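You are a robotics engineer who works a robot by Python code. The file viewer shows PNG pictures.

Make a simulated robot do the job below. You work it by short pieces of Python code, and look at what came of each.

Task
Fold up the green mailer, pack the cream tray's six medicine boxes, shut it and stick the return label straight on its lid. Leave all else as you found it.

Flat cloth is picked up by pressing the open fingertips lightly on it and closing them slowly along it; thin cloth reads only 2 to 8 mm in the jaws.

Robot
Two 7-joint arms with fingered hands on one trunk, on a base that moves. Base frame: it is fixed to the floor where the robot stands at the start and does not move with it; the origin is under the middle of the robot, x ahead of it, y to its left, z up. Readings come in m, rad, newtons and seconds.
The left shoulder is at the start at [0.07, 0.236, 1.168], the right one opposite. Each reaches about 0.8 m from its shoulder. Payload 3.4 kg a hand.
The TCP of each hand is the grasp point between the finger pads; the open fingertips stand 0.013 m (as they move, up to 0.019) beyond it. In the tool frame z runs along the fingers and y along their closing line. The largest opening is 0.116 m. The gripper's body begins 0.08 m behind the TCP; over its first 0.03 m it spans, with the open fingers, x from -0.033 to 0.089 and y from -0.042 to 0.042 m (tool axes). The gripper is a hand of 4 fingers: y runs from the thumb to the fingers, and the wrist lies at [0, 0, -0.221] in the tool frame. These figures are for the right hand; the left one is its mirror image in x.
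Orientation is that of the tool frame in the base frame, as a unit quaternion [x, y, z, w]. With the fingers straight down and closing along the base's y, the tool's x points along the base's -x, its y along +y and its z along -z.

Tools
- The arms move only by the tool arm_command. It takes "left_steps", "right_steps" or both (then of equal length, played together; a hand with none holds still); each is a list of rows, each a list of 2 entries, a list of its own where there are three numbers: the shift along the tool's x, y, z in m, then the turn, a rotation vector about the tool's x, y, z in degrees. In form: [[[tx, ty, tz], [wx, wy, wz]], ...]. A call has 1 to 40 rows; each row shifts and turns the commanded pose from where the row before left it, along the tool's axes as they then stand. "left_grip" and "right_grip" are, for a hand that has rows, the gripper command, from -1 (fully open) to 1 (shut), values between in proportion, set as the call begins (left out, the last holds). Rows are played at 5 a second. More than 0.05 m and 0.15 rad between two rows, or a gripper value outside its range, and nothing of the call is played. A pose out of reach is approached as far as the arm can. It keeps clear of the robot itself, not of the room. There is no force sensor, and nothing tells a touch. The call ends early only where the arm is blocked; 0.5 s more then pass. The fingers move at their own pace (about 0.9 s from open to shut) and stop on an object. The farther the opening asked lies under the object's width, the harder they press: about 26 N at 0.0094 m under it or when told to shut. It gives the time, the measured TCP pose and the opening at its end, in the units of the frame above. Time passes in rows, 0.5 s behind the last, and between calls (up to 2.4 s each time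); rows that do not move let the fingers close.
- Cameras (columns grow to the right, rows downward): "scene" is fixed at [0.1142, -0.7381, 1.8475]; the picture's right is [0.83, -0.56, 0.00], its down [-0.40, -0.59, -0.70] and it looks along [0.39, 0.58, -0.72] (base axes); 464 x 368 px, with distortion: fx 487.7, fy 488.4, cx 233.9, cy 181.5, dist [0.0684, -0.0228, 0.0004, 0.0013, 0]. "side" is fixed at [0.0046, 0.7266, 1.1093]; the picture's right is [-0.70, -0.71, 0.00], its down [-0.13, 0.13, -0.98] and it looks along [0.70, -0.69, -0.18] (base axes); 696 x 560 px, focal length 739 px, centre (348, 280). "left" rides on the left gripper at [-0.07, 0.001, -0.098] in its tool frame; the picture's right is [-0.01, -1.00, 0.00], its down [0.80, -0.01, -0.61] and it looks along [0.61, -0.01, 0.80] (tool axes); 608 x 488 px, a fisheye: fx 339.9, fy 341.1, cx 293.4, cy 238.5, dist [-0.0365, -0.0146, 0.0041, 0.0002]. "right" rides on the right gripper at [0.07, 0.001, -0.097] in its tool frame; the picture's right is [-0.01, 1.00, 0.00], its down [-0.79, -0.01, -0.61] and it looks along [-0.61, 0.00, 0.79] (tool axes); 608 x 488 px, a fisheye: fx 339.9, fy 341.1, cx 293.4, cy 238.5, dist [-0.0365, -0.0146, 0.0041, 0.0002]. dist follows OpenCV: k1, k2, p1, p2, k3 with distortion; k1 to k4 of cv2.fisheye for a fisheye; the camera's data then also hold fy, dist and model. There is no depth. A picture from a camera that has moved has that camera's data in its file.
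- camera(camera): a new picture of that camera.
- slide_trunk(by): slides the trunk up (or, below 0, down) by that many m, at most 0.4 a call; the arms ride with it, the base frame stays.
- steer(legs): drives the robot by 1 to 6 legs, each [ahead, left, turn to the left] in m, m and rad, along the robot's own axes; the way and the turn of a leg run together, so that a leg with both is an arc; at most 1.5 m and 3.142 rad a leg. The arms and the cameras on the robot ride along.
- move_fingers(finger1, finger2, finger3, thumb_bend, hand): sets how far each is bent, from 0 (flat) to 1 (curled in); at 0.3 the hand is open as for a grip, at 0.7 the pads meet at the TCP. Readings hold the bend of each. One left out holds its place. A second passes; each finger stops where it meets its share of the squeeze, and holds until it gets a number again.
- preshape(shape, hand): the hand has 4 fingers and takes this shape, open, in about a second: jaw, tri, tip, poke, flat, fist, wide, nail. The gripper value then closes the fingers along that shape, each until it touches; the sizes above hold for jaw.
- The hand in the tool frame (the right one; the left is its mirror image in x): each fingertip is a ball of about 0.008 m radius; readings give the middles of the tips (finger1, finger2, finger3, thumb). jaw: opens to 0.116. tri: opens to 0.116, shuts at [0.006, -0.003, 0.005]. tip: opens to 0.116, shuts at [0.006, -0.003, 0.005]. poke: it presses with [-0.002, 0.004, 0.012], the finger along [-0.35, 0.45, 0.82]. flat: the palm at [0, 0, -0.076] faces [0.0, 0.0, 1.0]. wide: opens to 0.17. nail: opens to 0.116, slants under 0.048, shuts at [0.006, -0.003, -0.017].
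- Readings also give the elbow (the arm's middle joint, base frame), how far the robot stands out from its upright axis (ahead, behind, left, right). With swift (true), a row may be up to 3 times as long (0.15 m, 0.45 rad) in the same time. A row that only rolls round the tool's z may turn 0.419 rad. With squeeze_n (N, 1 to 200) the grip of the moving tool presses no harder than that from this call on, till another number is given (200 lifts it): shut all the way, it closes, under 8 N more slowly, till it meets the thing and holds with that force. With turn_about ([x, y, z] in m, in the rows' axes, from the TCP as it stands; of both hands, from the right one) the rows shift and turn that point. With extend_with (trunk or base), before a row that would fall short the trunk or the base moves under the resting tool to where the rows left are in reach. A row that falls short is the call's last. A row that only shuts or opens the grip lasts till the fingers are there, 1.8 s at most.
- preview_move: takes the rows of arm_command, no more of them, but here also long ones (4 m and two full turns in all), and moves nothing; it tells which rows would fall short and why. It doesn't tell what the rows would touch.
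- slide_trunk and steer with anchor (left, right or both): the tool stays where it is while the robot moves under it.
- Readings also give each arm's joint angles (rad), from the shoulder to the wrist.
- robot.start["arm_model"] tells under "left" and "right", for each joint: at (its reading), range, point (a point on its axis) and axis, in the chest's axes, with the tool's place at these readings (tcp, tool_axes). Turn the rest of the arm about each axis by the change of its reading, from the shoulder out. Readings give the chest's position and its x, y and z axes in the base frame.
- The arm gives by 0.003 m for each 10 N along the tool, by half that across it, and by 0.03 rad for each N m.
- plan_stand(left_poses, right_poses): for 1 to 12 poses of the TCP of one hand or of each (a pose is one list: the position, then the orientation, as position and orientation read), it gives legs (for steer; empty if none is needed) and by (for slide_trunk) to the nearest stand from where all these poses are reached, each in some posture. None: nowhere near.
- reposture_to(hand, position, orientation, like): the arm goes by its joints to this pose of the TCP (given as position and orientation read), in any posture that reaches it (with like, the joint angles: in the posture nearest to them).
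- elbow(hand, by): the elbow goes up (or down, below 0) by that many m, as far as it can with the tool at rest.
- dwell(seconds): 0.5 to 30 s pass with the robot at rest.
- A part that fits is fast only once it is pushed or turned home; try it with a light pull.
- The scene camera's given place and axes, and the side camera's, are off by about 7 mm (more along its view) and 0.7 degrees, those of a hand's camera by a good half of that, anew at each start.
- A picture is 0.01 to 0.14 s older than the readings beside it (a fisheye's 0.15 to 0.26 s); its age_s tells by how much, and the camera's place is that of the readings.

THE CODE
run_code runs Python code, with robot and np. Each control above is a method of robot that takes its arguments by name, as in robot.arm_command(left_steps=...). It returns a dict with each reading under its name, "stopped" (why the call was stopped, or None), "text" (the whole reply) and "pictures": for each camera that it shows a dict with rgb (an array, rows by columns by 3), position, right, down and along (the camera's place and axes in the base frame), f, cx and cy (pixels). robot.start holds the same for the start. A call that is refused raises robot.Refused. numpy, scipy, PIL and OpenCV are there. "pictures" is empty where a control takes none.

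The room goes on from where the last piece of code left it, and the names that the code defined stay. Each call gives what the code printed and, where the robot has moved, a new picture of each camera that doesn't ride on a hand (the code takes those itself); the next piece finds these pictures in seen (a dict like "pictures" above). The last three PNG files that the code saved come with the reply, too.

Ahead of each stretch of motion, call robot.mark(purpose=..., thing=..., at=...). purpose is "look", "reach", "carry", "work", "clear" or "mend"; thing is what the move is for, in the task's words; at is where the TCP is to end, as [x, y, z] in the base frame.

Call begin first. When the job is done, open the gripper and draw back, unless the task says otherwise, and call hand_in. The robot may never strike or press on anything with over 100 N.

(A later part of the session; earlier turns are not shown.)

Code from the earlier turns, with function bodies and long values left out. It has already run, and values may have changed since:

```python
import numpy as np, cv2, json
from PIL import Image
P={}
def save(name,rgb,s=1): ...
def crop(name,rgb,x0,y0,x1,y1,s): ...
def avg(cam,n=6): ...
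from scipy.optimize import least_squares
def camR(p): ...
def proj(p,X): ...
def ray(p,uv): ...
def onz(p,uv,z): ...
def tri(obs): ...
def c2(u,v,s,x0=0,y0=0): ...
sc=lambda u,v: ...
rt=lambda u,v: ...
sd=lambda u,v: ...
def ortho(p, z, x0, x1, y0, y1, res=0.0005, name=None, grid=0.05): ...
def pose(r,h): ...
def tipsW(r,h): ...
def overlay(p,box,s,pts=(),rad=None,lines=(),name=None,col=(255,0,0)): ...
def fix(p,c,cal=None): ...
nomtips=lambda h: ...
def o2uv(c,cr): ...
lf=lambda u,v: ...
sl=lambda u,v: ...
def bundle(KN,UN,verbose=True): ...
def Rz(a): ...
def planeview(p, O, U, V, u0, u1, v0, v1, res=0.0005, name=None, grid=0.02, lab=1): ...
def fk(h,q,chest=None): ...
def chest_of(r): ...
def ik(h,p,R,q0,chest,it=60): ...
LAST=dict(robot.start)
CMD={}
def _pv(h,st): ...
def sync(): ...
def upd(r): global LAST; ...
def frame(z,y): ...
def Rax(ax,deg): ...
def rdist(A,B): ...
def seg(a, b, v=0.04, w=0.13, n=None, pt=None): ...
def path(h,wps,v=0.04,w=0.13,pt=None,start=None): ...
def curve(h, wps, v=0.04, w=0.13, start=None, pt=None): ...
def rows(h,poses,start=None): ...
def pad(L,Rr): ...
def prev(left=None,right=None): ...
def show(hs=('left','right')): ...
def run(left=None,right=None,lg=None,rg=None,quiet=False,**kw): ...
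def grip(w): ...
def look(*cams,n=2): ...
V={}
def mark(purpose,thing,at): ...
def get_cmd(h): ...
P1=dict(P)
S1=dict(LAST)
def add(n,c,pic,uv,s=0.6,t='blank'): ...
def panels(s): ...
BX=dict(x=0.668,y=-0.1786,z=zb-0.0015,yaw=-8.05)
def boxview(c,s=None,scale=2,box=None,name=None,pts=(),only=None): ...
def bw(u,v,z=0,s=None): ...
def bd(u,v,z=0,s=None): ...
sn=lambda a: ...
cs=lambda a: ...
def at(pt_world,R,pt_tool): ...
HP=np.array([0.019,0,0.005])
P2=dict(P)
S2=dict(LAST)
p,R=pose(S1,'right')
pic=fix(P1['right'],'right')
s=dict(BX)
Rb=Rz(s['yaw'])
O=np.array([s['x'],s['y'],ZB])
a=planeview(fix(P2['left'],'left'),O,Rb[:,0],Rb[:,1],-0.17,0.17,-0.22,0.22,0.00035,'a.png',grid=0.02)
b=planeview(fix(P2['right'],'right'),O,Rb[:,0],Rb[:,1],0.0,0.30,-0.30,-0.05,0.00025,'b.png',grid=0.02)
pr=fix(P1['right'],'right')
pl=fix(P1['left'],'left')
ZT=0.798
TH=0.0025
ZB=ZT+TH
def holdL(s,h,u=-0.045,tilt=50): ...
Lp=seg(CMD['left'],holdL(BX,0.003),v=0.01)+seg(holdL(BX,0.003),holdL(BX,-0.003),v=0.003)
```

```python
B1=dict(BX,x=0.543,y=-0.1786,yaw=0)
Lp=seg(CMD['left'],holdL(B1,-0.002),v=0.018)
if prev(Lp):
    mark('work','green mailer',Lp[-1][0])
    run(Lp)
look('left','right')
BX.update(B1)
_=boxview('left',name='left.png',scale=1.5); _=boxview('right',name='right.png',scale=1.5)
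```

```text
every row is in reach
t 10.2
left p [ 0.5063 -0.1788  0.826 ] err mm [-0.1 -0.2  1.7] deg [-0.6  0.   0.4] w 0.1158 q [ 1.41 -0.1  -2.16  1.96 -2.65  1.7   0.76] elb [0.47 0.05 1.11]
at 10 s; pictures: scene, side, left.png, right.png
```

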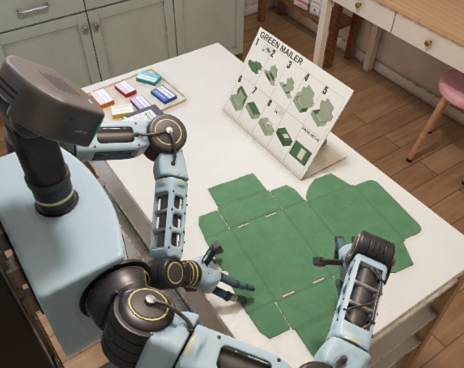

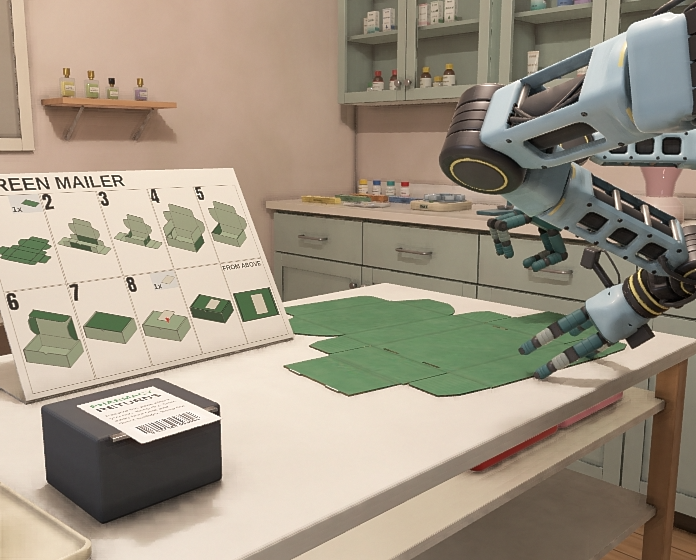

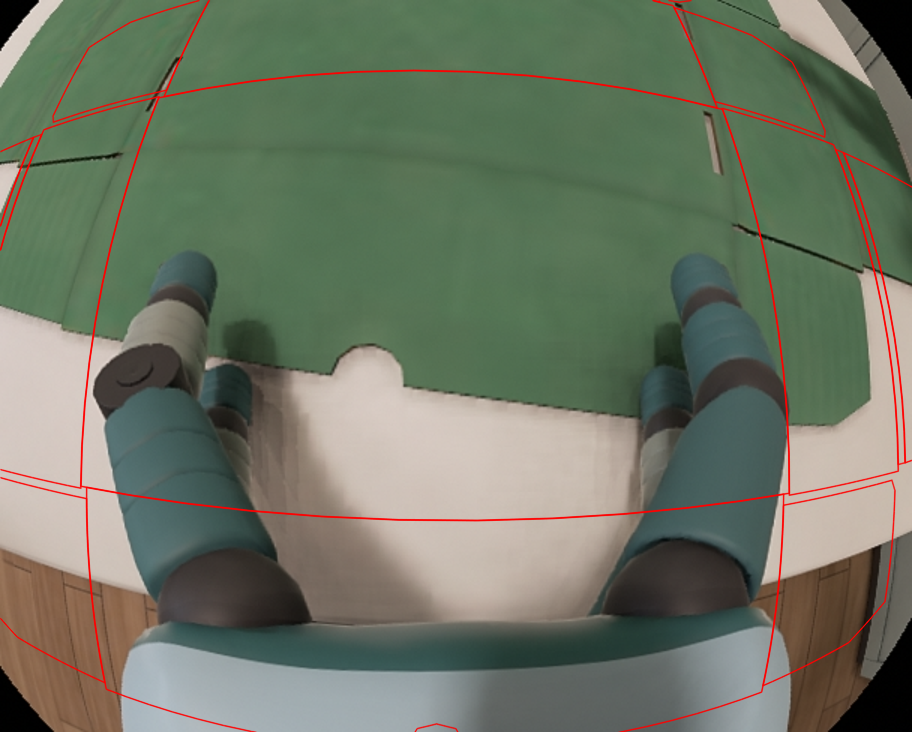

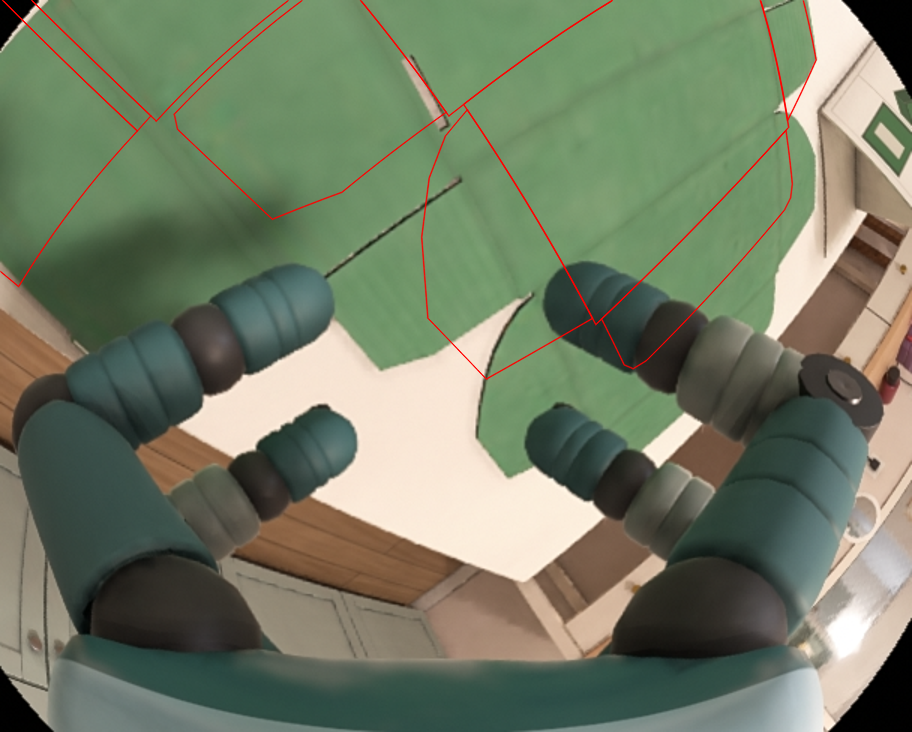

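```python
def ppt(s,pan,xy,n=0):
    O,R=panels(s)[1][pan]; return O+R@np.array([xy[0],xy[1],n])/1000
def fit(keys,obs,s=None,prior=None):
    s=dict(s or BX); sc_=np.array([0.001 if k in 'xyz' else 1. for k in keys]); x0=np.array([s.get(k,0.) for k in keys])
    def res(x):
        t=dict(s); t.update(zip(keys,x0+x*sc_)); FR=panels(t)[1]; r=[]
        for c,pan,xy,uv in obs:
            O,R=FR[pan]; f=lambda a:O+R@np.array([a[0],a[1],a[2] if len(a)>2 else 0])/1000
            pic=V[c] if isinstance(c,str) else c
            if np.ndim(xy)==2:   # the pixel lies on this edge
                Q=proj(pic,np.linspace(f(xy[0]),f(xy[1]),60)); i=int(np.clip(np.argmin(np.linalg.norm(Q-uv,axis=1)),0,58)); e=Q[i+1]-Q[i]; e/=np.linalg.norm(e)
                r.append(e[0]*(uv-Q[i])[1]-e[1]*(uv-Q[i])[0])
            else: r+=list(proj(pic,f(xy))[0]-uv)
        return np.r_[r,x*0.01]
    o=least_squares(res,np.zeros(len(keys)),loss='soft_l1'); s.update(zip(keys,x0+o.x*sc_))
    print({k:round(float(s[k]),4 if k in 'xyz' else 1) for k in keys},'res',np.round(o.fun[:-len(keys)],1)); return s
h15=lambda u,v:c2(u,v,1.5)
BX=fit(['x','y','yaw'],[('left','base',(-83.3,122.5,1.2),h15(118,156)),('left','base',(-83.3,-122.5,1.2),h15(735,228)),('right','base',(83.3,-122.5,1.2),h15(461,179)),('right','DR',(70,129,1.2),h15(509,477))],dict(BX,x=0.666,y=-0.1786,yaw=-8))
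# hand model: spheres in the tool frame
def fingers(tips):
    out=[]
    for t in tips:
        t=np.array(t,float); sg=np.sign(t[1]) if abs(t[1])>0.004 else (1 if len(out)<2 else -1); sg=1 if len(out)<2 else -1
        b=np.array([0.028,-0.082]); e=np.array([t[1]*sg,t[2]]); L1,L2=0.0495,0.047; D=min(np.linalg.norm(e-b),L1+L2-1e-5); ud=(e-b)/np.linalg.norm(e-b)
        a=(L1*L1-L2*L2+D*D)/(2*D); k=b+a*ud+np.sqrt(max(L1*L1-a*a,0))*np.array([ud[1],-ud[0]])
        f=lambda q:np.array([t[0],q[0]*sg,q[1]]); out.append((f(b),f(k),f(e)))
    return out
def mktips(w,shape='jaw',h='right'):
    y=w/2+0.008; z=0.005
    if shape=='nail' and w<0.05: y=w/2+0.0056; z=-0.015
    m=-1 if h=='left' else 1
    return np.array([[m*.019,y,z],[-m*.019,y,z],[-m*.019,-y,z],[m*.019,-y,z]])
FN=['f1','f2','f3','th']
def spheres(h,tips):
    C=[];Rr=[];N=[]; m=-1 if h=='left' else 1
    for n,(b,k,e) in zip(FN,fingers(tips)):
        for t in np.linspace(0,1,6): C.append(b+(k-b)*t); Rr.append(0.0115); N.append(n+'_prox')
        for t in np.linspace(0,1,8)[1:]: C.append(k+(e-k)*t); Rr.append(0.0105-0.0025*t); N.append(n+('_tip' if t>0.99 else '_dist' if t>0.55 else '_mid'))
    for x in (-.021,0,.021):
        for y in (-.03,-.01,.01,.03):
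            for z in (-.088,-.105,-.122): C.append(np.array([x,y,z])); Rr.append(0.013); N.append('palm')
    for z in (-.14,-.16,-.18): C.append(np.array([0,0,z])); Rr.append(0.036); N.append('neck')
    C.append(np.array([0,0,-.221])); Rr.append(0.058); N.append('wrist')
    C.append(np.array([m*.073,0,-.103])); Rr.append(0.02); N.append('cam'); C.append(np.array([m*.048,0,-.115])); Rr.append(0.013); N.append('cam'); C.append(np.array([m*.06,0,-.135])); Rr.append(0.008); N.append('cam')
    return np.array(C),np.array(Rr),N
def polydist(X,fr,poly):
    O,R=fr; Q=(X-O)@R; Pn=((poly-O)@R)[:,:2]; a=Pn[:-1]; b=Pn[1:]; e=b-a
    w=Q[:,None,:2]-a[None]; t=np.clip((w*e).sum(2)/(e*e).sum(1),0,1); d=np.linalg.norm(w-t[...,None]*e,axis=2).min(1)
    cond=((a[None,:,1]>Q[:,None,1])!=(b[None,:,1]>Q[:,None,1]))&(Q[:,None,0]<a[None,:,0]+(Q[:,None,1]-a[None,:,1])*e[None,:,0]/np.where(np.abs(e[None,:,1])<1e-12,1e-12,e[None,:,1]))
    d=np.where(cond.sum(1)%2==1,0,d); return np.hypot(d,Q[:,2])-TH/2
def boxdist(X,lo,hi):
    q=np.maximum(np.array(lo)-X,X-np.array(hi)); return np.linalg.norm(np.maximum(q,0),axis=1)+np.minimum(q.max(1),0)
OBST={'table':([0.432,-0.482,0.755],[1.11,0.80,ZT]),'disp':([0.535,0.355,ZT],[0.645,0.485,0.875]),'card':([0.865,-0.012,ZT],[1.06,0.42,1.08])}
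def clear(h,ps,tips,s=None,lim=0.004,skip=()):
    C,Rr,N=spheres(h,tips); X=ps[0]+C@ps[1].T; out={}
    polys,FR=panels(s or BX); D={k:polydist(X,FR[k],polys[k])-Rr for k in polys}
    for k,(lo,hi) in OBST.items(): D[k]=boxdist(X,lo,hi)-Rr
    for k,d in D.items():
        if k in skip: continue
        i=np.argmin(d)
        if d[i]<lim: out[k]=(N[i],round(float(d[i])*1000,1))
    return out
def handdist(pl,tl,pr,tr):
    a,ra,na=spheres('left',tl); b,rb,nb=spheres('right',tr); A=pl[0]+a@pl[1].T; B=pr[0]+b@pr[1].T
    d=np.linalg.norm(A[:,None]-B[None],axis=2)-ra[:,None]-rb[None]; i,j=np.unravel_index(np.argmin(d),d.shape); return round(float(d[i,j])*1000),na[i],nb[j]
print(clear('left',pose(LAST,'left'),LAST['left_fingertips']))
crop('a.png',P['side']['rgb'],275,330,445,410,8)
crop('b.png',P['side']['rgb'],470,190,590,290,8)
```

```text
{'x': 0.6591, 'y': -0.1789, 'yaw': -7.2} res [ 3.4  0.3 -0.1 -0.9  0.1 -3.2 -0.3 -0. ]
{'F': ('f3_tip', 1.2), 'table': ('f2_tip', 1.3)}
at 10 s; pictures: a.png, b.png
```

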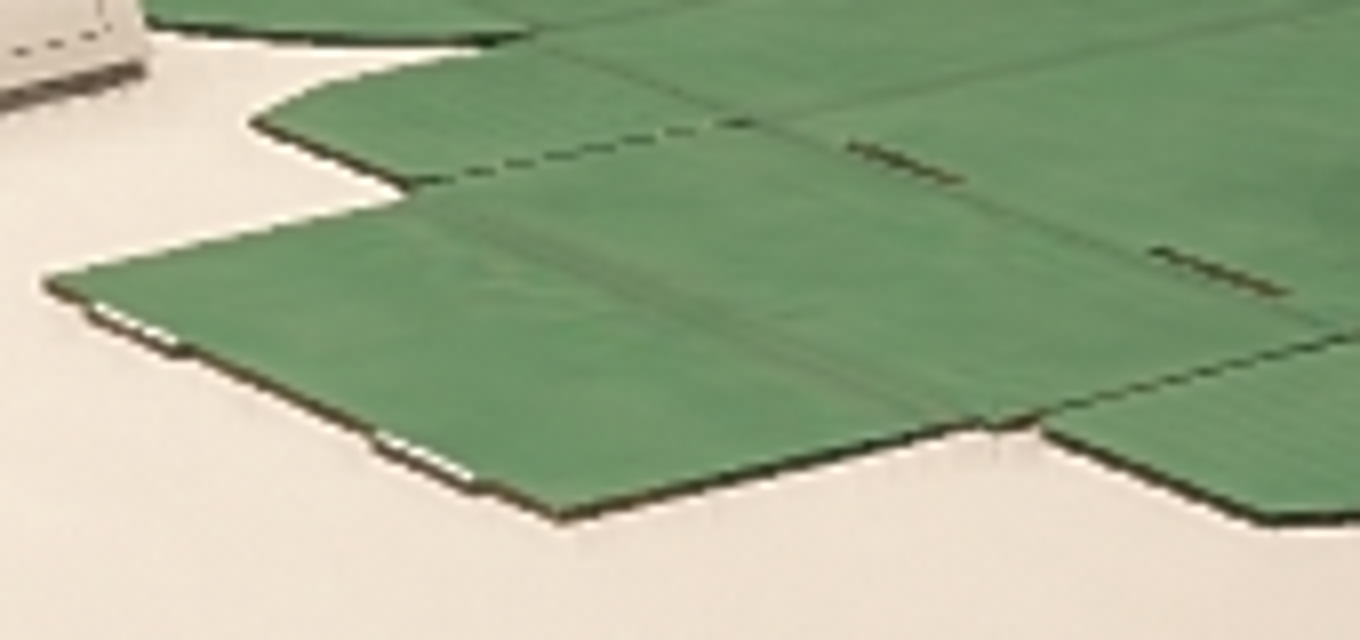

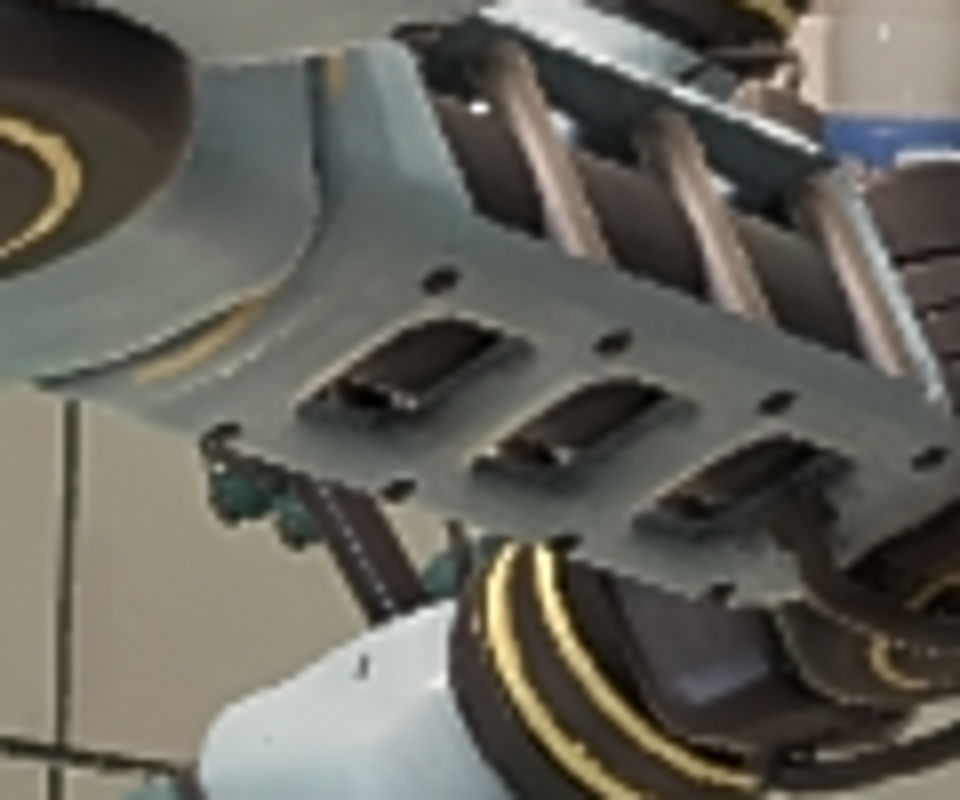

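```python
look(); P3=dict(P); S3=dict(LAST)
from scipy.ndimage import map_coordinates,gaussian_filter
def greenness(rgb):
    f=rgb.astype(float); return (f[...,1]-np.maximum(f[...,0],f[...,2]))/(f.sum(2)+30)*3
def edgeobs(s,cams,rng=6,only=None):
    polys,FR=panels(s); obs=[]
    for c in cams:
        pic=V[c]; f=pic['rgb'].astype(float); G=greenness(pic['rgb']); Br=f.mean(2); H,W=G.shape
        for k,poly in polys.items():
            if k=='base' or (only and k not in only): continue
            O,R=FR[k]; L=((poly-O)@R)[:,:2]*1000; cen=L[:-1].mean(0)
            for a,b in zip(L[:-1],L[1:]):
                ln=np.linalg.norm(b-a)
                if ln<15: continue
                nrm=np.array([b[1]-a[1],a[0]-b[0]])/ln
                if nrm@((a+b)/2-cen)<0: nrm=-nrm
                for t in np.arange(6,ln-3,12):
                    q=a+(b-a)*t/ln; w=lambda q,n=0:O+R@np.r_[q,n]/1000
                    if (w(q)-pic['position'])@pic['along']<0.02: continue
                    u0=proj(pic,w(q))[0]; e=proj(pic,w(q+(b-a)/ln))[0]-u0; e/=np.linalg.norm(e); n2=np.array([-e[1],e[0]])
                    if n2@(proj(pic,w(q+nrm))[0]-u0)<0: n2=-n2
                    ts=np.arange(-rng-2,rng+2.01,0.25); U=u0+ts[:,None]*n2
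                    if U.min()<2 or U[:,0].max()>W-3 or U[:,1].max()>H-3: continue
                    g=map_coordinates(G,U[:,::-1].T,order=1); br=map_coordinates(Br,U[:,::-1].T,order=1)
                    if not(g[:6].mean()>0.12 and g[-6:].mean()<0.03 and br[-6:].mean()>br[:6].mean()+35): continue
                    th=(br[:6].mean()+br[-6:].mean())/2; i=np.where(br<th)[0][-1]
                    if i>=len(ts)-1: continue
                    tt=ts[i]+0.25*(th-br[i])/(br[i+1]-br[i])
                    n=1.1 if n2@(proj(pic,w(q,1.1))[0]-u0)>0 else -1.1
                    obs.append((pic,k,[tuple(np.r_[a,n]),tuple(np.r_[b,n])],u0+tt*n2))
    return obs
import io,contextlib
def autofit(keys,cams,s=None,rngs=(8,4),only=None,extra=()):
    s=dict(s or BX)
    for rg in rngs:
        obs=edgeobs(s,cams,rg,only)+list(extra)
        with contextlib.redirect_stdout(io.StringIO()): s=fit(keys,obs,s)
    print(cams,len(obs),{k:round(float(s[k]),4 if k in 'xyz' else 1) for k in keys}); return s
for c in ['scene','side','left','right']: t=autofit(['x','y','yaw'],[c],dict(BX,x=0.664))
BX=autofit(['x','y','yaw'],['left','right'],dict(BX,x=0.664))
_=boxview('left',name='left.png',scale=1.5); _=boxview('right',name='right.png',scale=1.5)
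```

```text
['scene'] 119 {'x': 0.6627, 'y': -0.179, 'yaw': -7.7}
['side'] 127 {'x': 0.6613, 'y': -0.1756, 'yaw': -7.8}
['left'] 45 {'x': 0.6604, 'y': -0.1788, 'yaw': -7.5}
['right'] 63 {'x': 0.6611, 'y': -0.1794, 'yaw': -7.5}
['left', 'right'] 107 {'x': 0.6605, 'y': -0.1792, 'yaw': -7.5}
at 10 s; pictures: left.png, right.png
```

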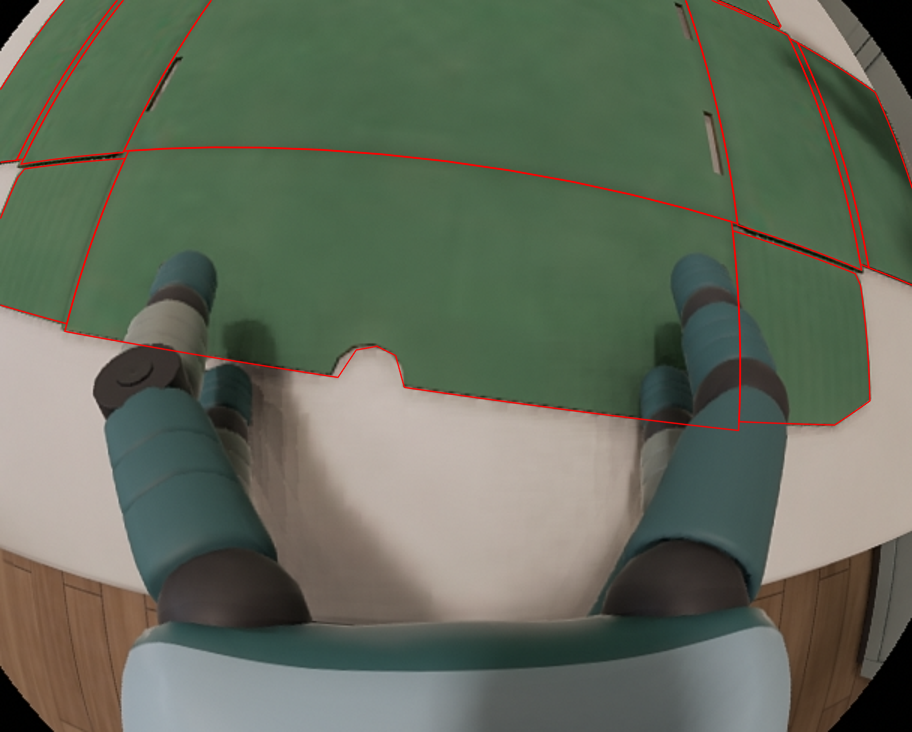

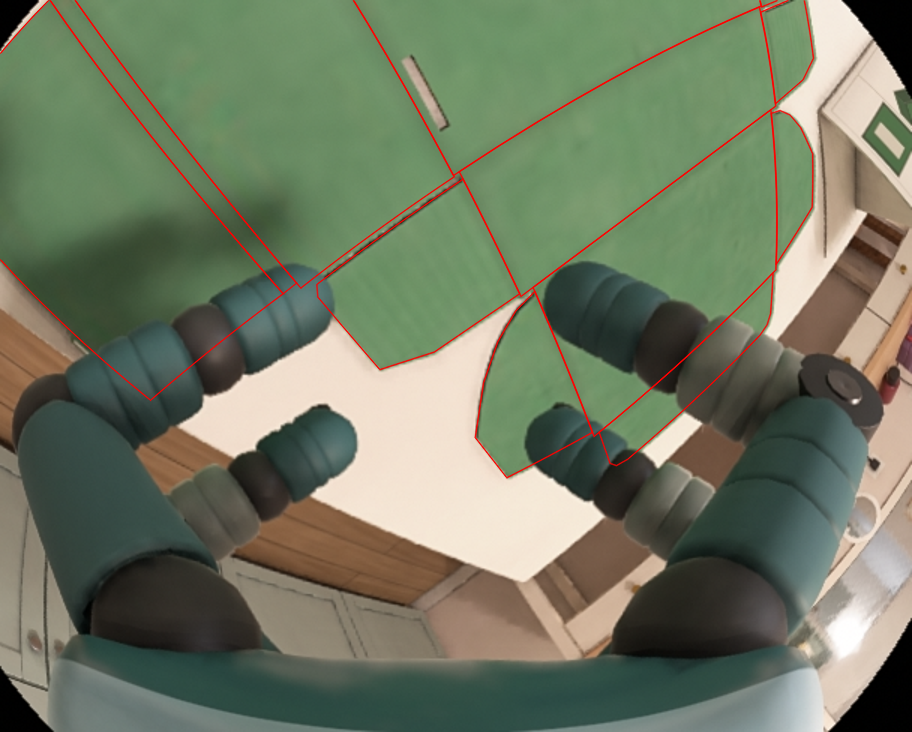

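```python
def chk(h,poses,tips,s=None,lim=0.004,skip=()):
    for i,ps in enumerate(poses):
        o=clear(h,ps,tips,s[i] if isinstance(s,list) else s,lim,skip)
        if o: print(h,i,o)
F3=np.array([0.019,-0.066,0.005])
RLp=frame([sn(42),0,-cs(42)],[0,1,0])@Rax([1,0,0],0)
RLp=Rax([1,0,0],3)@RLp     # the other low finger stays just off the table
a=bw(0.0,0.287+0.018,0.008)
L1=curve('left',[(CMD['left'][0]+[0.01,0.02,0.03],CMD['left'][1]),at(a+[-0.015,-0.02,0.035],RLp,F3),at(a+[0,0,0.006],RLp,F3)],v=0.04)
L1+=seg(L1[-1],at(a+[0,0,-0.0012],RLp,F3),v=0.004)
L2=seg(L1[-1],at(a+[-0.002,-0.012,-0.0012],RLp,F3),v=0.006); L2+=seg(L2[-1],at(a+[-0.04,-0.097,-0.0012],RLp,F3),v=0.012)
d=np.array([cs(45),sn(45),0]); RP=frame(d*sn(70)-[0,0,cs(70)],[0,0,1])
NP=np.array([0,0,-0.016])
R1=curve('right',[(np.array([0.62,-0.53,0.90]),seg(CMD['right'],(CMD['right'][0],RP),n=3)[1][1]),at([0.555,-0.585,0.815],RP,NP)],v=0.025)
chk('left',L1,LAST['left_fingertips']); chk('right',R1,LAST['right_fingertips'],lim=0.01)
print(len(L1),len(L2),len(R1)); prev(L1+L2,R1)
```

```text
left 12 {'table': ('f3_tip', 3.2)}
left 13 {'table': ('f3_tip', -0.4)}
14 11 13
every row is in reach
at 10 s; pictures: scene, side
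```

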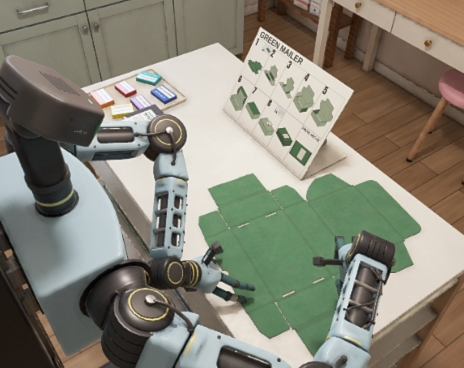

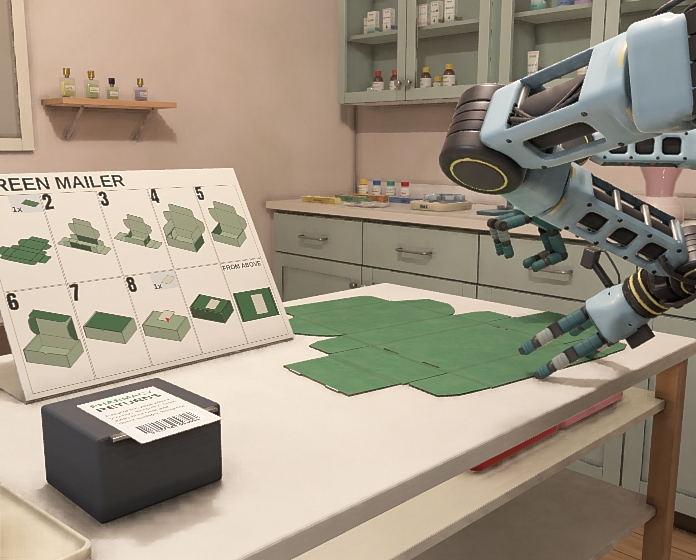

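```python
mark('mend','green mailer',L1[-1][0])
run(L1,R1); print(tipsW(LAST,'left'))
look('left','side')
_=boxview('left',name='left.png',scale=1.5)
```

```text
t 15.2
left p [0.7099 0.1887 0.8248] err mm [-1.   0.4  0.1] deg [-0.4  0.2  0. ] w 0.1157 q [ 1.56  1.1  -2.13  1.81 -2.61  0.67 -0.22] elb [0.35 0.34 1.15]
right p [ 0.5652 -0.5735  0.8099] err mm [-0.4  0.9  0.4] deg [0.1 0.3 0.1] w 0.0435 q [-0.24  0.61  0.53  1.28  1.9  -1.35 -1.65] elb [ 0.18 -0.54  0.95]
[[0.7275 0.254  0.8366]
 [0.6989 0.2553 0.8113]
 [0.698  0.1238 0.8061]
 [0.7273 0.1226 0.8312]]
at 15 s; pictures: scene, side, left.png
```

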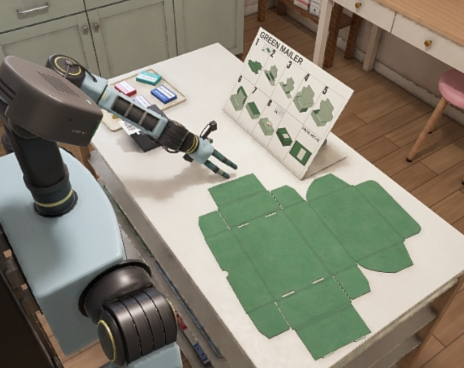

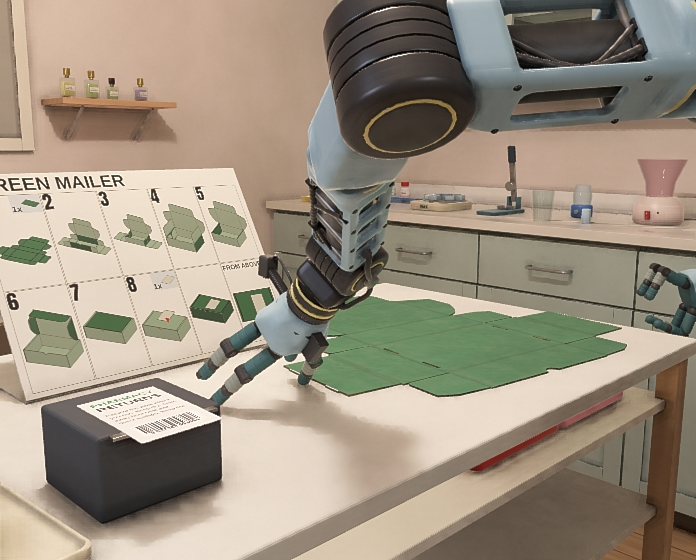

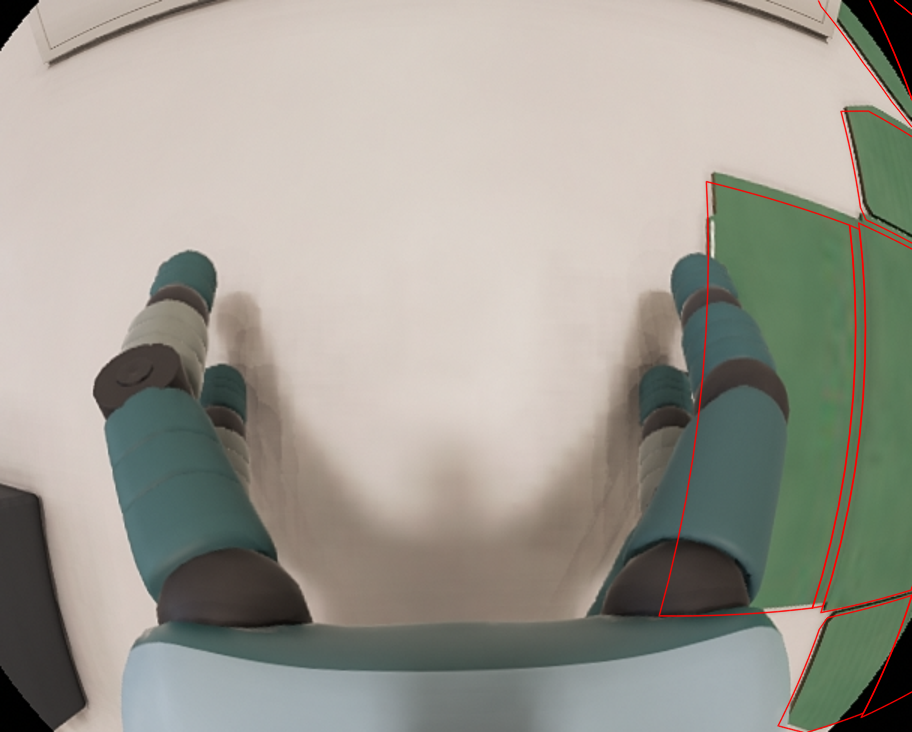

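```python
mark('work','green mailer',L2[-1][0])
run(L2); print(tipsW(LAST,'left'))
look()
t=dict(BX,x=0.657,y=-0.267,yaw=0)
_=boxview('scene',t,name='a.png',scale=3,box=(170,150,464,368));_=boxview('right',t,name='right.png',scale=1.5)
```

```text
t 17.9
left p [0.6702 0.0931 0.8261] err mm [-0.7  1.8  1.4] deg [-0.4 -0.1  0.2] w 0.1158 q [ 1.46  0.96 -2.04  2.01 -2.74  0.98  0.  ] elb [0.38 0.31 1.14]
[[0.6875 0.1585 0.8381]
 [0.6591 0.1597 0.8126]
 [0.6595 0.0282 0.8064]
 [0.6877 0.0271 0.8325]]
at 18 s; pictures: scene, side, a.png, right.png
```

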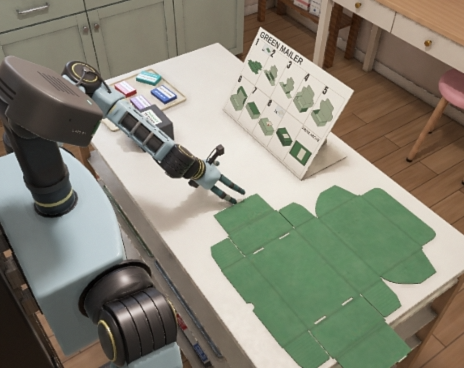

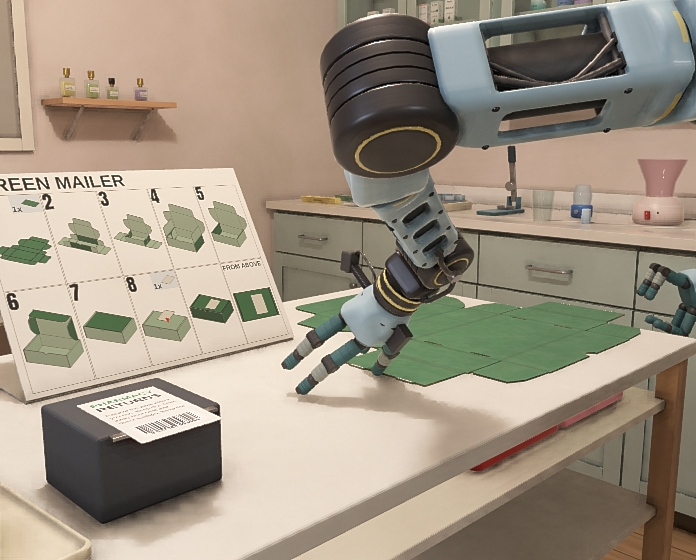

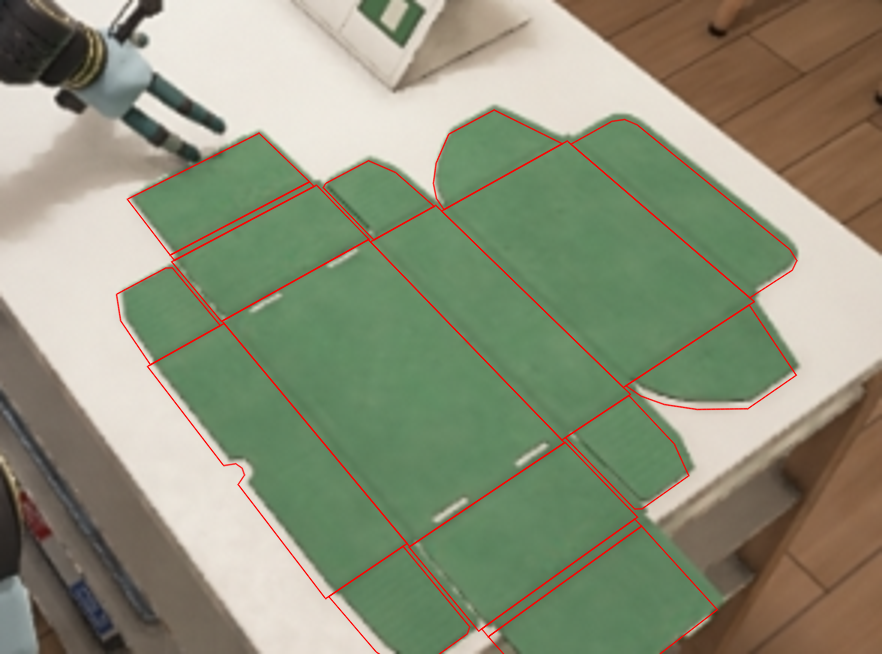

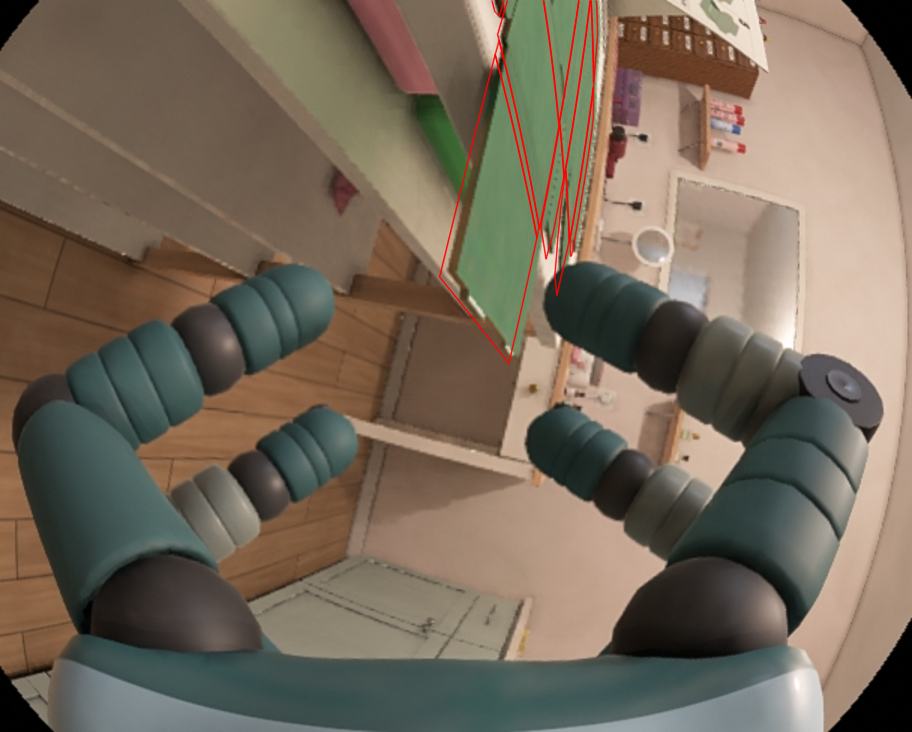

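```python
for c in ['scene','side','left']: t2=autofit(['x','y','yaw'],[c],dict(t,x=0.663))
BX=autofit(['x','y','yaw'],['scene','left','side'],dict(t,x=0.663))
BX=fit(['x','y'],[('right','IR',(77,-76),h15(455,272))]+edgeobs(BX,['left'],4)[:10],BX)
NP=np.array([0,0,-0.017])
g=bw(-0.045,-0.258,TH/2)
R2=seg(CMD['right'],at(g-0.04*d+[0,0,0.003],RP,NP),v=0.025)+seg(at(g-0.04*d+[0,0,0.003],RP,NP),at(g,RP,NP),v=0.014)
Lh=frame([sn(45)*cs(25),-sn(45)*sn(25),-cs(45)],[sn(25),cs(25),0])
L3=curve('left',[(CMD['left'][0]+[-0.005,0.004,0.025],CMD['left'][1]),(np.array([0.56,-0.08,0.875]),Lh)],v=0.035)
chk('right',R2,LAST['right_fingertips']); chk('right',R2[-1:],mktips(0.003,'nail'),lim=0.01)
print(len(L3),len(R2)); prev(L3,R2)
```

```text
['scene'] 126 {'x': 0.6639, 'y': -0.2661, 'yaw': 0.6}
['side'] 73 {'x': 0.6622, 'y': -0.2621, 'yaw': 0.6}
['left'] 31 {'x': 0.6624, 'y': -0.2663, 'yaw': 0.5}
['scene', 'left', 'side'] 229 {'x': 0.6632, 'y': -0.2662, 'yaw': 0.7}
{'x': 0.6628, 'y': -0.2659} res [-5.   9.3 -0.1 -0.2 -0.3 -0.2 -0.3  0.   0.3  1.1  1.1  1.2]
right 0 {'IR': ('f1_tip', -3.3)}
7 6
every row is in reach
at 18 s; pictures: scene, side
```

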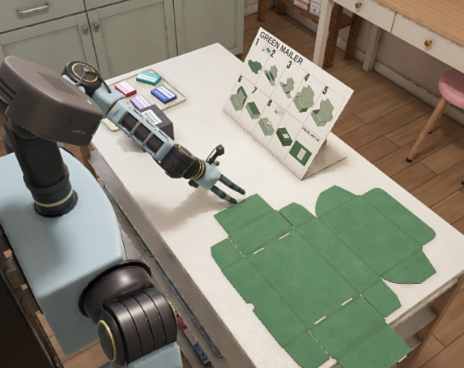

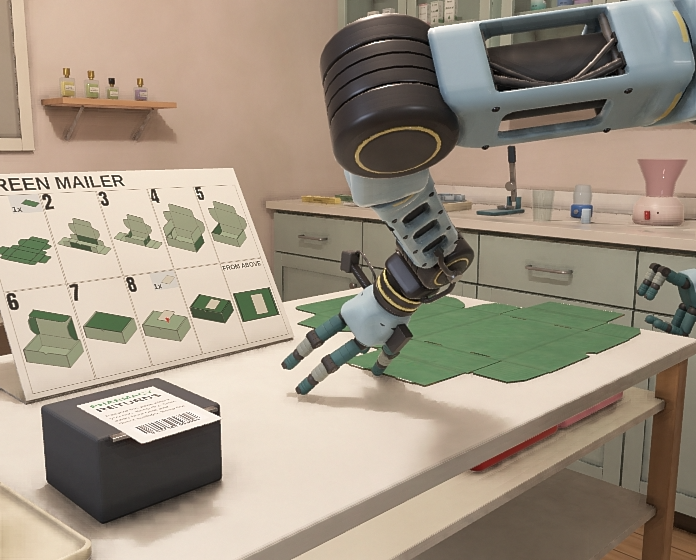

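```python
mark('reach','green mailer',R2[-1][0])
run(L3,R2)
run(right=[CMD['right']],rg=1,squeeze_n=10)
print(LAST['right_fingertips'],LAST['right_bend'])
look('right','left')
_=boxview('right',name='right.png',scale=1.5)
```

```text
t 19.8
left p [ 0.5593 -0.0792  0.8754] err mm [-0.7  0.8  0.4] deg [0.1 0.2 0.4] w 0.1162 q [ 1.47  0.75 -2.03  2.36 -2.84  1.14  0.01] elb [0.43 0.27 1.14]
right p [ 0.6329 -0.5136  0.793 ] err mm [ 0.7 -0.4 -0.4] deg [ 0.1  0.2 -0. ] w 0.0435 q [-0.05  0.54  0.35  1.26  1.78 -1.21 -1.6 ] elb [ 0.22 -0.52  0.94]
t 22.1
right p [ 0.6331 -0.5132  0.7935] err mm [ 0.9 -0.   0.1] deg [ 0.1  0.2 -0.1] w 0.0001 q [-0.05  0.54  0.35  1.26  1.78 -1.21 -1.6 ] elb [ 0.22 -0.52  0.94]
[[0.0184, 0.0093, -0.0186], [-0.0189, 0.0078, -0.0183], [-0.0193, -0.0071, -0.018], [0.0192, -0.0072, -0.0183]] [0.75, 0.75, 0.76, 0.54]
at 22 s; pictures: scene, side, right.png
```

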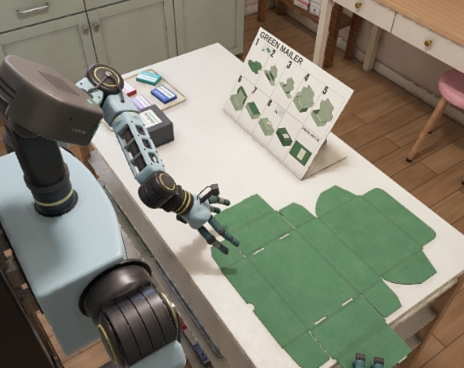

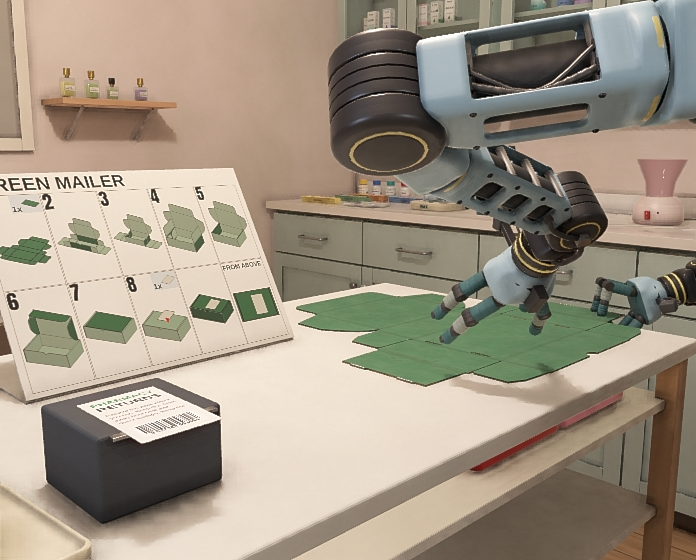

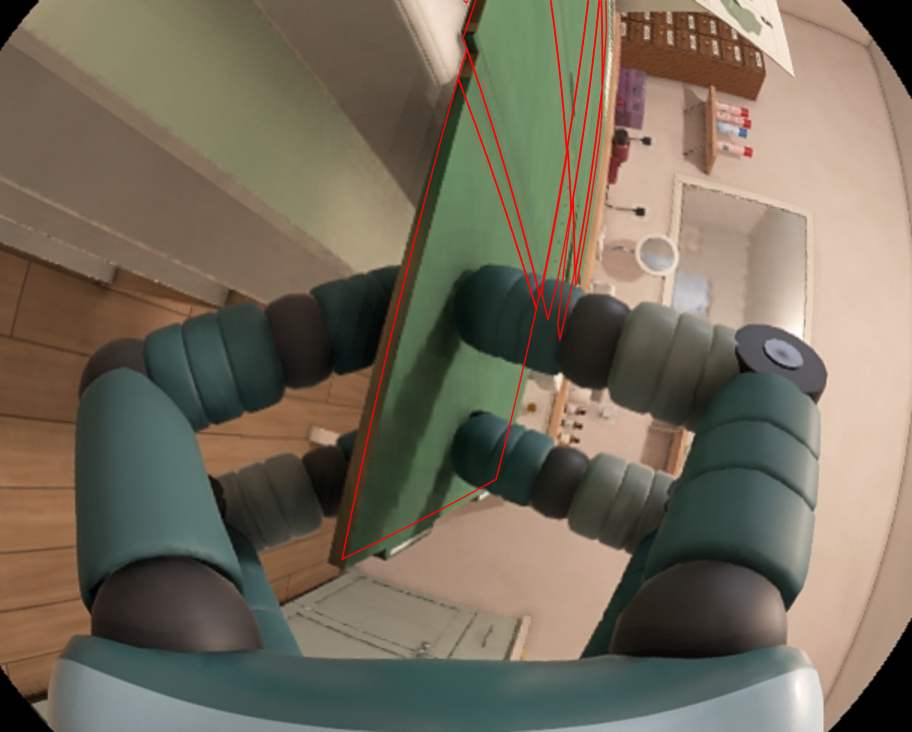

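```python
BX.update(x=0.663,y=-0.2662,yaw=0.6)
def move_with(ps,s0,s1):
    Rr=Rz(s1['yaw']-s0['yaw']); return (Rr@(ps[0]-[s0['x'],s0['y'],0])+[s1['x'],s1['y'],0],Rr@ps[1])
B1=dict(BX,x=0.543,y=-0.267,yaw=0)
R3=seg(CMD['right'],move_with(CMD['right'],BX,B1),v=0.017)
def holdL(s,h,u=-0.035,v=0.0,tilt=45,yaw=25): return at(bw(u,v,TH+0.008+h,s),frame(bd(sn(tilt)*cs(yaw),-sn(tilt)*sn(yaw),-cs(tilt),s),bd(sn(yaw),cs(yaw),0,s)),HP)
L4=seg(CMD['left'],holdL(B1,0.02,v=0.02),n=len(R3))
ok=prev(L4,R3)
print(clear('left',holdL(B1,0,v=0.02),LAST['left_fingertips'],dict(B1,B=130),0.02))
if ok:
    mark('carry','green mailer',R3[-1][0]+[0,-0.075,0])
    if run(L4,R3):
        r=upd(robot.steer(legs=[[0,-0.075,0]])); print(r['stopped'],r['robot x, y, heading']); sync(); show()
        look(); BX=dict(B1,y=-0.342)
        for c in ['scene','side','left']: t2=autofit(['x','y','yaw'],[c])
        _=boxview('left',name='left.png',scale=1.5)
```

```text
every row is in reach
{'base': ('f3_tip', -0.2), 'F': ('f3_dist', 10.6), 'B': ('f1_tip', 16.7), 'L': ('cam', -21.2), 'T': ('cam', 8.8), 'table': ('f3_tip', 2.3)}
t 24.3
left p [ 0.5149 -0.2508  0.8446] err mm [-2.1  0.4 -0.9] deg [0.  0.1 0.3] w 0.1162 q [ 1.31  0.04 -1.95  1.95 -2.76  1.4   0.18] elb [0.47 0.09 1.09]
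right p [ 0.5114 -0.5139  0.7941] err mm [ 1.8 -0.3  0.7] deg [ 0.2 -0.  -0.2] w 0.0 q [-0.5   0.43  0.59  1.6   1.88 -1.25 -1.65] elb [ 0.11 -0.5   0.94]
None [0.1331, -0.2073, 0.003]
left p [ 0.5156 -0.3278  0.8446] err mm [ 0.3 -0.8 -0.3] deg [0.1 0.  0.1] w 0.1162 q [ 1.31  0.04 -1.95  1.95 -2.77  1.4   0.18] elb [0.47 0.02 1.09]
right p [ 0.5095 -0.5903  0.7938] err mm [-0.8 -2.5  0.2] deg [ 0.2  0.  -0.1] w 0.0 q [-0.5   0.44  0.59  1.6   1.88 -1.26 -1.65] elb [ 0.11 -0.57  0.95]
['scene'] 67 {'x': 0.5475, 'y': -0.3452, 'yaw': -0.4}
['side'] 67 {'x': 0.5456, 'y': -0.3434, 'yaw': -0.2}
['left'] 27 {'x': 0.5429, 'y': -0.3438, 'yaw': -1.2}
at 26 s; pictures: scene, side, left.png
```

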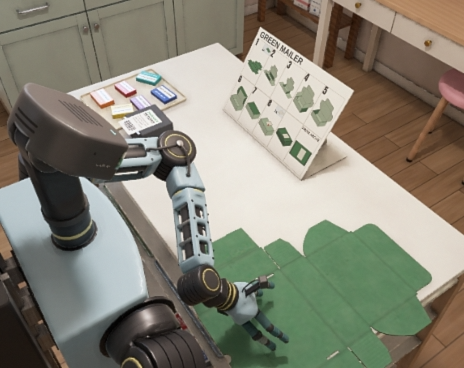

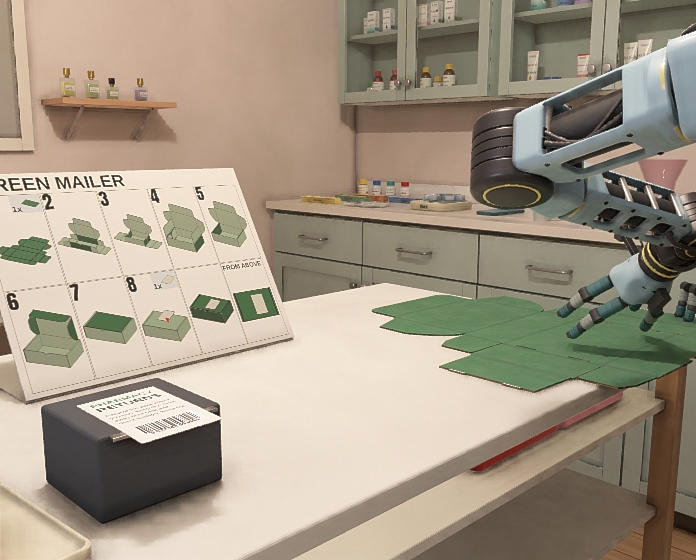

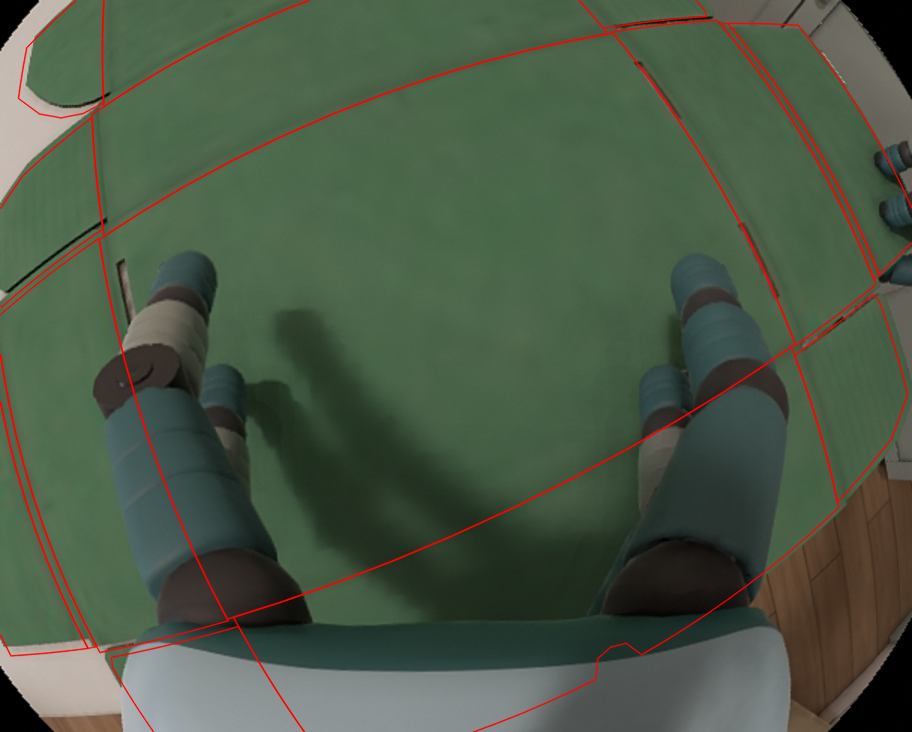

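```python
BX.update(x=0.5455,y=-0.344,yaw=-0.6)
for tilt,u,yaw in [(45,-0.04,25),(55,-0.04,25),(62,-0.04,25),(62,-0.035,35)]:
    ps=holdL(BX,-0.002,u=u,v=0.02,tilt=tilt,yaw=yaw)
    mx=max(th for th in range(90,160) if not {k for k in clear('left',ps,LAST['left_fingertips'],dict(BX,B=th,L=8),0.003)}&{'B','L','T'})
    print(tilt,u,yaw,mx,clear('left',ps,LAST['left_fingertips'],BX,0.012)); prev(seg(CMD['left'],ps,v=0.01))
HK=np.array([0,0.0235,-0.015])
def hook(th,r,v,n,az,psi,s=None,roll=0):
    rr=bd(cs(th),0,sn(th),s); nn=bd(-sn(th),0,cs(th),s); vv=bd(0,1,0,s)
    R=frame(cs(psi)*(cs(az)*rr+sn(az)*vv)-sn(psi)*nn,-nn)@Rax([0,0,1],roll)
    return at(bw(0.0813,0,TH/2,s)+r*rr+v*vv+n*nn,R,HK)
tn=mktips(0.036,'nail')
pre=hook(0,0.135,-0.205,-0.020,52,32); ins=hook(0,0.152,-0.163,-0.014,52,32)
p0,R0_=CMD['right']
out=(p0-0.075*d+[0,0,0.004],R0_)
mid1=(np.array([0.50,-0.66,0.87]),R0_@Rax([0,0,1],60)); mid2=(np.array([0.63,-0.62,0.90]),R0_@Rax([0,0,1],130))
R4a=seg(CMD['right'],out,v=0.025)
R4b=curve('right',[mid1,mid2,(pre[0]+[-0.005,-0.012,0.04],pre[1]),pre],start=out,v=0.04,w=0.28)
R4c=seg(pre,ins,v=0.016)
chk('right',R4a+R4b+R4c,tn,lim=0.008); print(len(R4a),len(R4b),len(R4c))
ths=list(range(3,130,6))
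def hk(th): return hook(th,0.152,np.interp(th,[0,5,20],[-0.163,-0.16,-0.135]),-0.0093,np.interp(th,[0,20,90,130],[52,56,100,120]),np.interp(th,[0,90],[32,24]))
R5=[hk(t) for t in ths]
chk('right',R5,tn,[dict(BX,B=t) for t in ths],lim=0.008,skip=('DR',))
print([clear('right',p,tn,dict(BX,B=t),0.05)['DR'] for p,t in zip(R5,ths)][::3])
prev(None,(R4a+R4b+R4c)[1::2]+R5[::2])
```

```text
45 -0.04 25 119 {'base': ('f3_tip', -2.2), 'F': ('f3_dist', 5.7), 'table': ('f3_tip', 0.3)}
every row is in reach
55 -0.04 25 125 {'base': ('f3_tip', -2.2), 'F': ('f3_dist', 4.6), 'table': ('f3_tip', 0.3)}
every row is in reach
62 -0.04 25 128 {'base': ('f3_tip', -2.2), 'F': ('f3_dist', 3.9), 'table': ('f3_tip', 0.3)}
every row is in reach
62 -0.035 35 127 {'base': ('f3_tip', -2.2), 'F': ('f3_dist', 1.5), 'table': ('f3_tip', 0.3)}
left hand would fall short: row 3 (row 3: joint 2, 5 at its end (1 is at the shoulder); short by 0.005 m and 0.087 rad; another posture of the arm reaches the last pose; with extend_with the robot looks for a place from which the rows are in reach)
right 19 {'DR': ('f2_tip', 6.8)}
right 20 {'DR': ('f1_tip', 4.8), 'table': ('f2_tip', 7.6)}
4 14 3
right 0 {'table': ('f2_tip', 6.0)}
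right 1 {'table': ('f2_tip', 6.8)}
right 3 {'L': ('f2_tip', 4.9)}
right 4 {'L': ('f2_tip', 5.7)}
right 5 {'L': ('f2_tip', 6.6)}
right 6 {'L': ('f2_tip', 7.5)}
right 18 {'L': ('f1_tip', 7.9)}
right 19 {'L': ('f1_tip', 7.2)}
right 20 {'L': ('f1_tip', 6.4)}
right 21 {'L': ('f1_tip', 5.7)}
[('f1_tip', 0.1), ('f2_prox', -2.8), ('f1_prox', -4.6), ('f1_prox', -4.8), ('f1_prox', -6.8), ('f1_prox', -8.6), ('f1_prox', -8.7), ('f1_prox', -8.7)]
every row is in reach
at 26 s; pictures: scene, side
```

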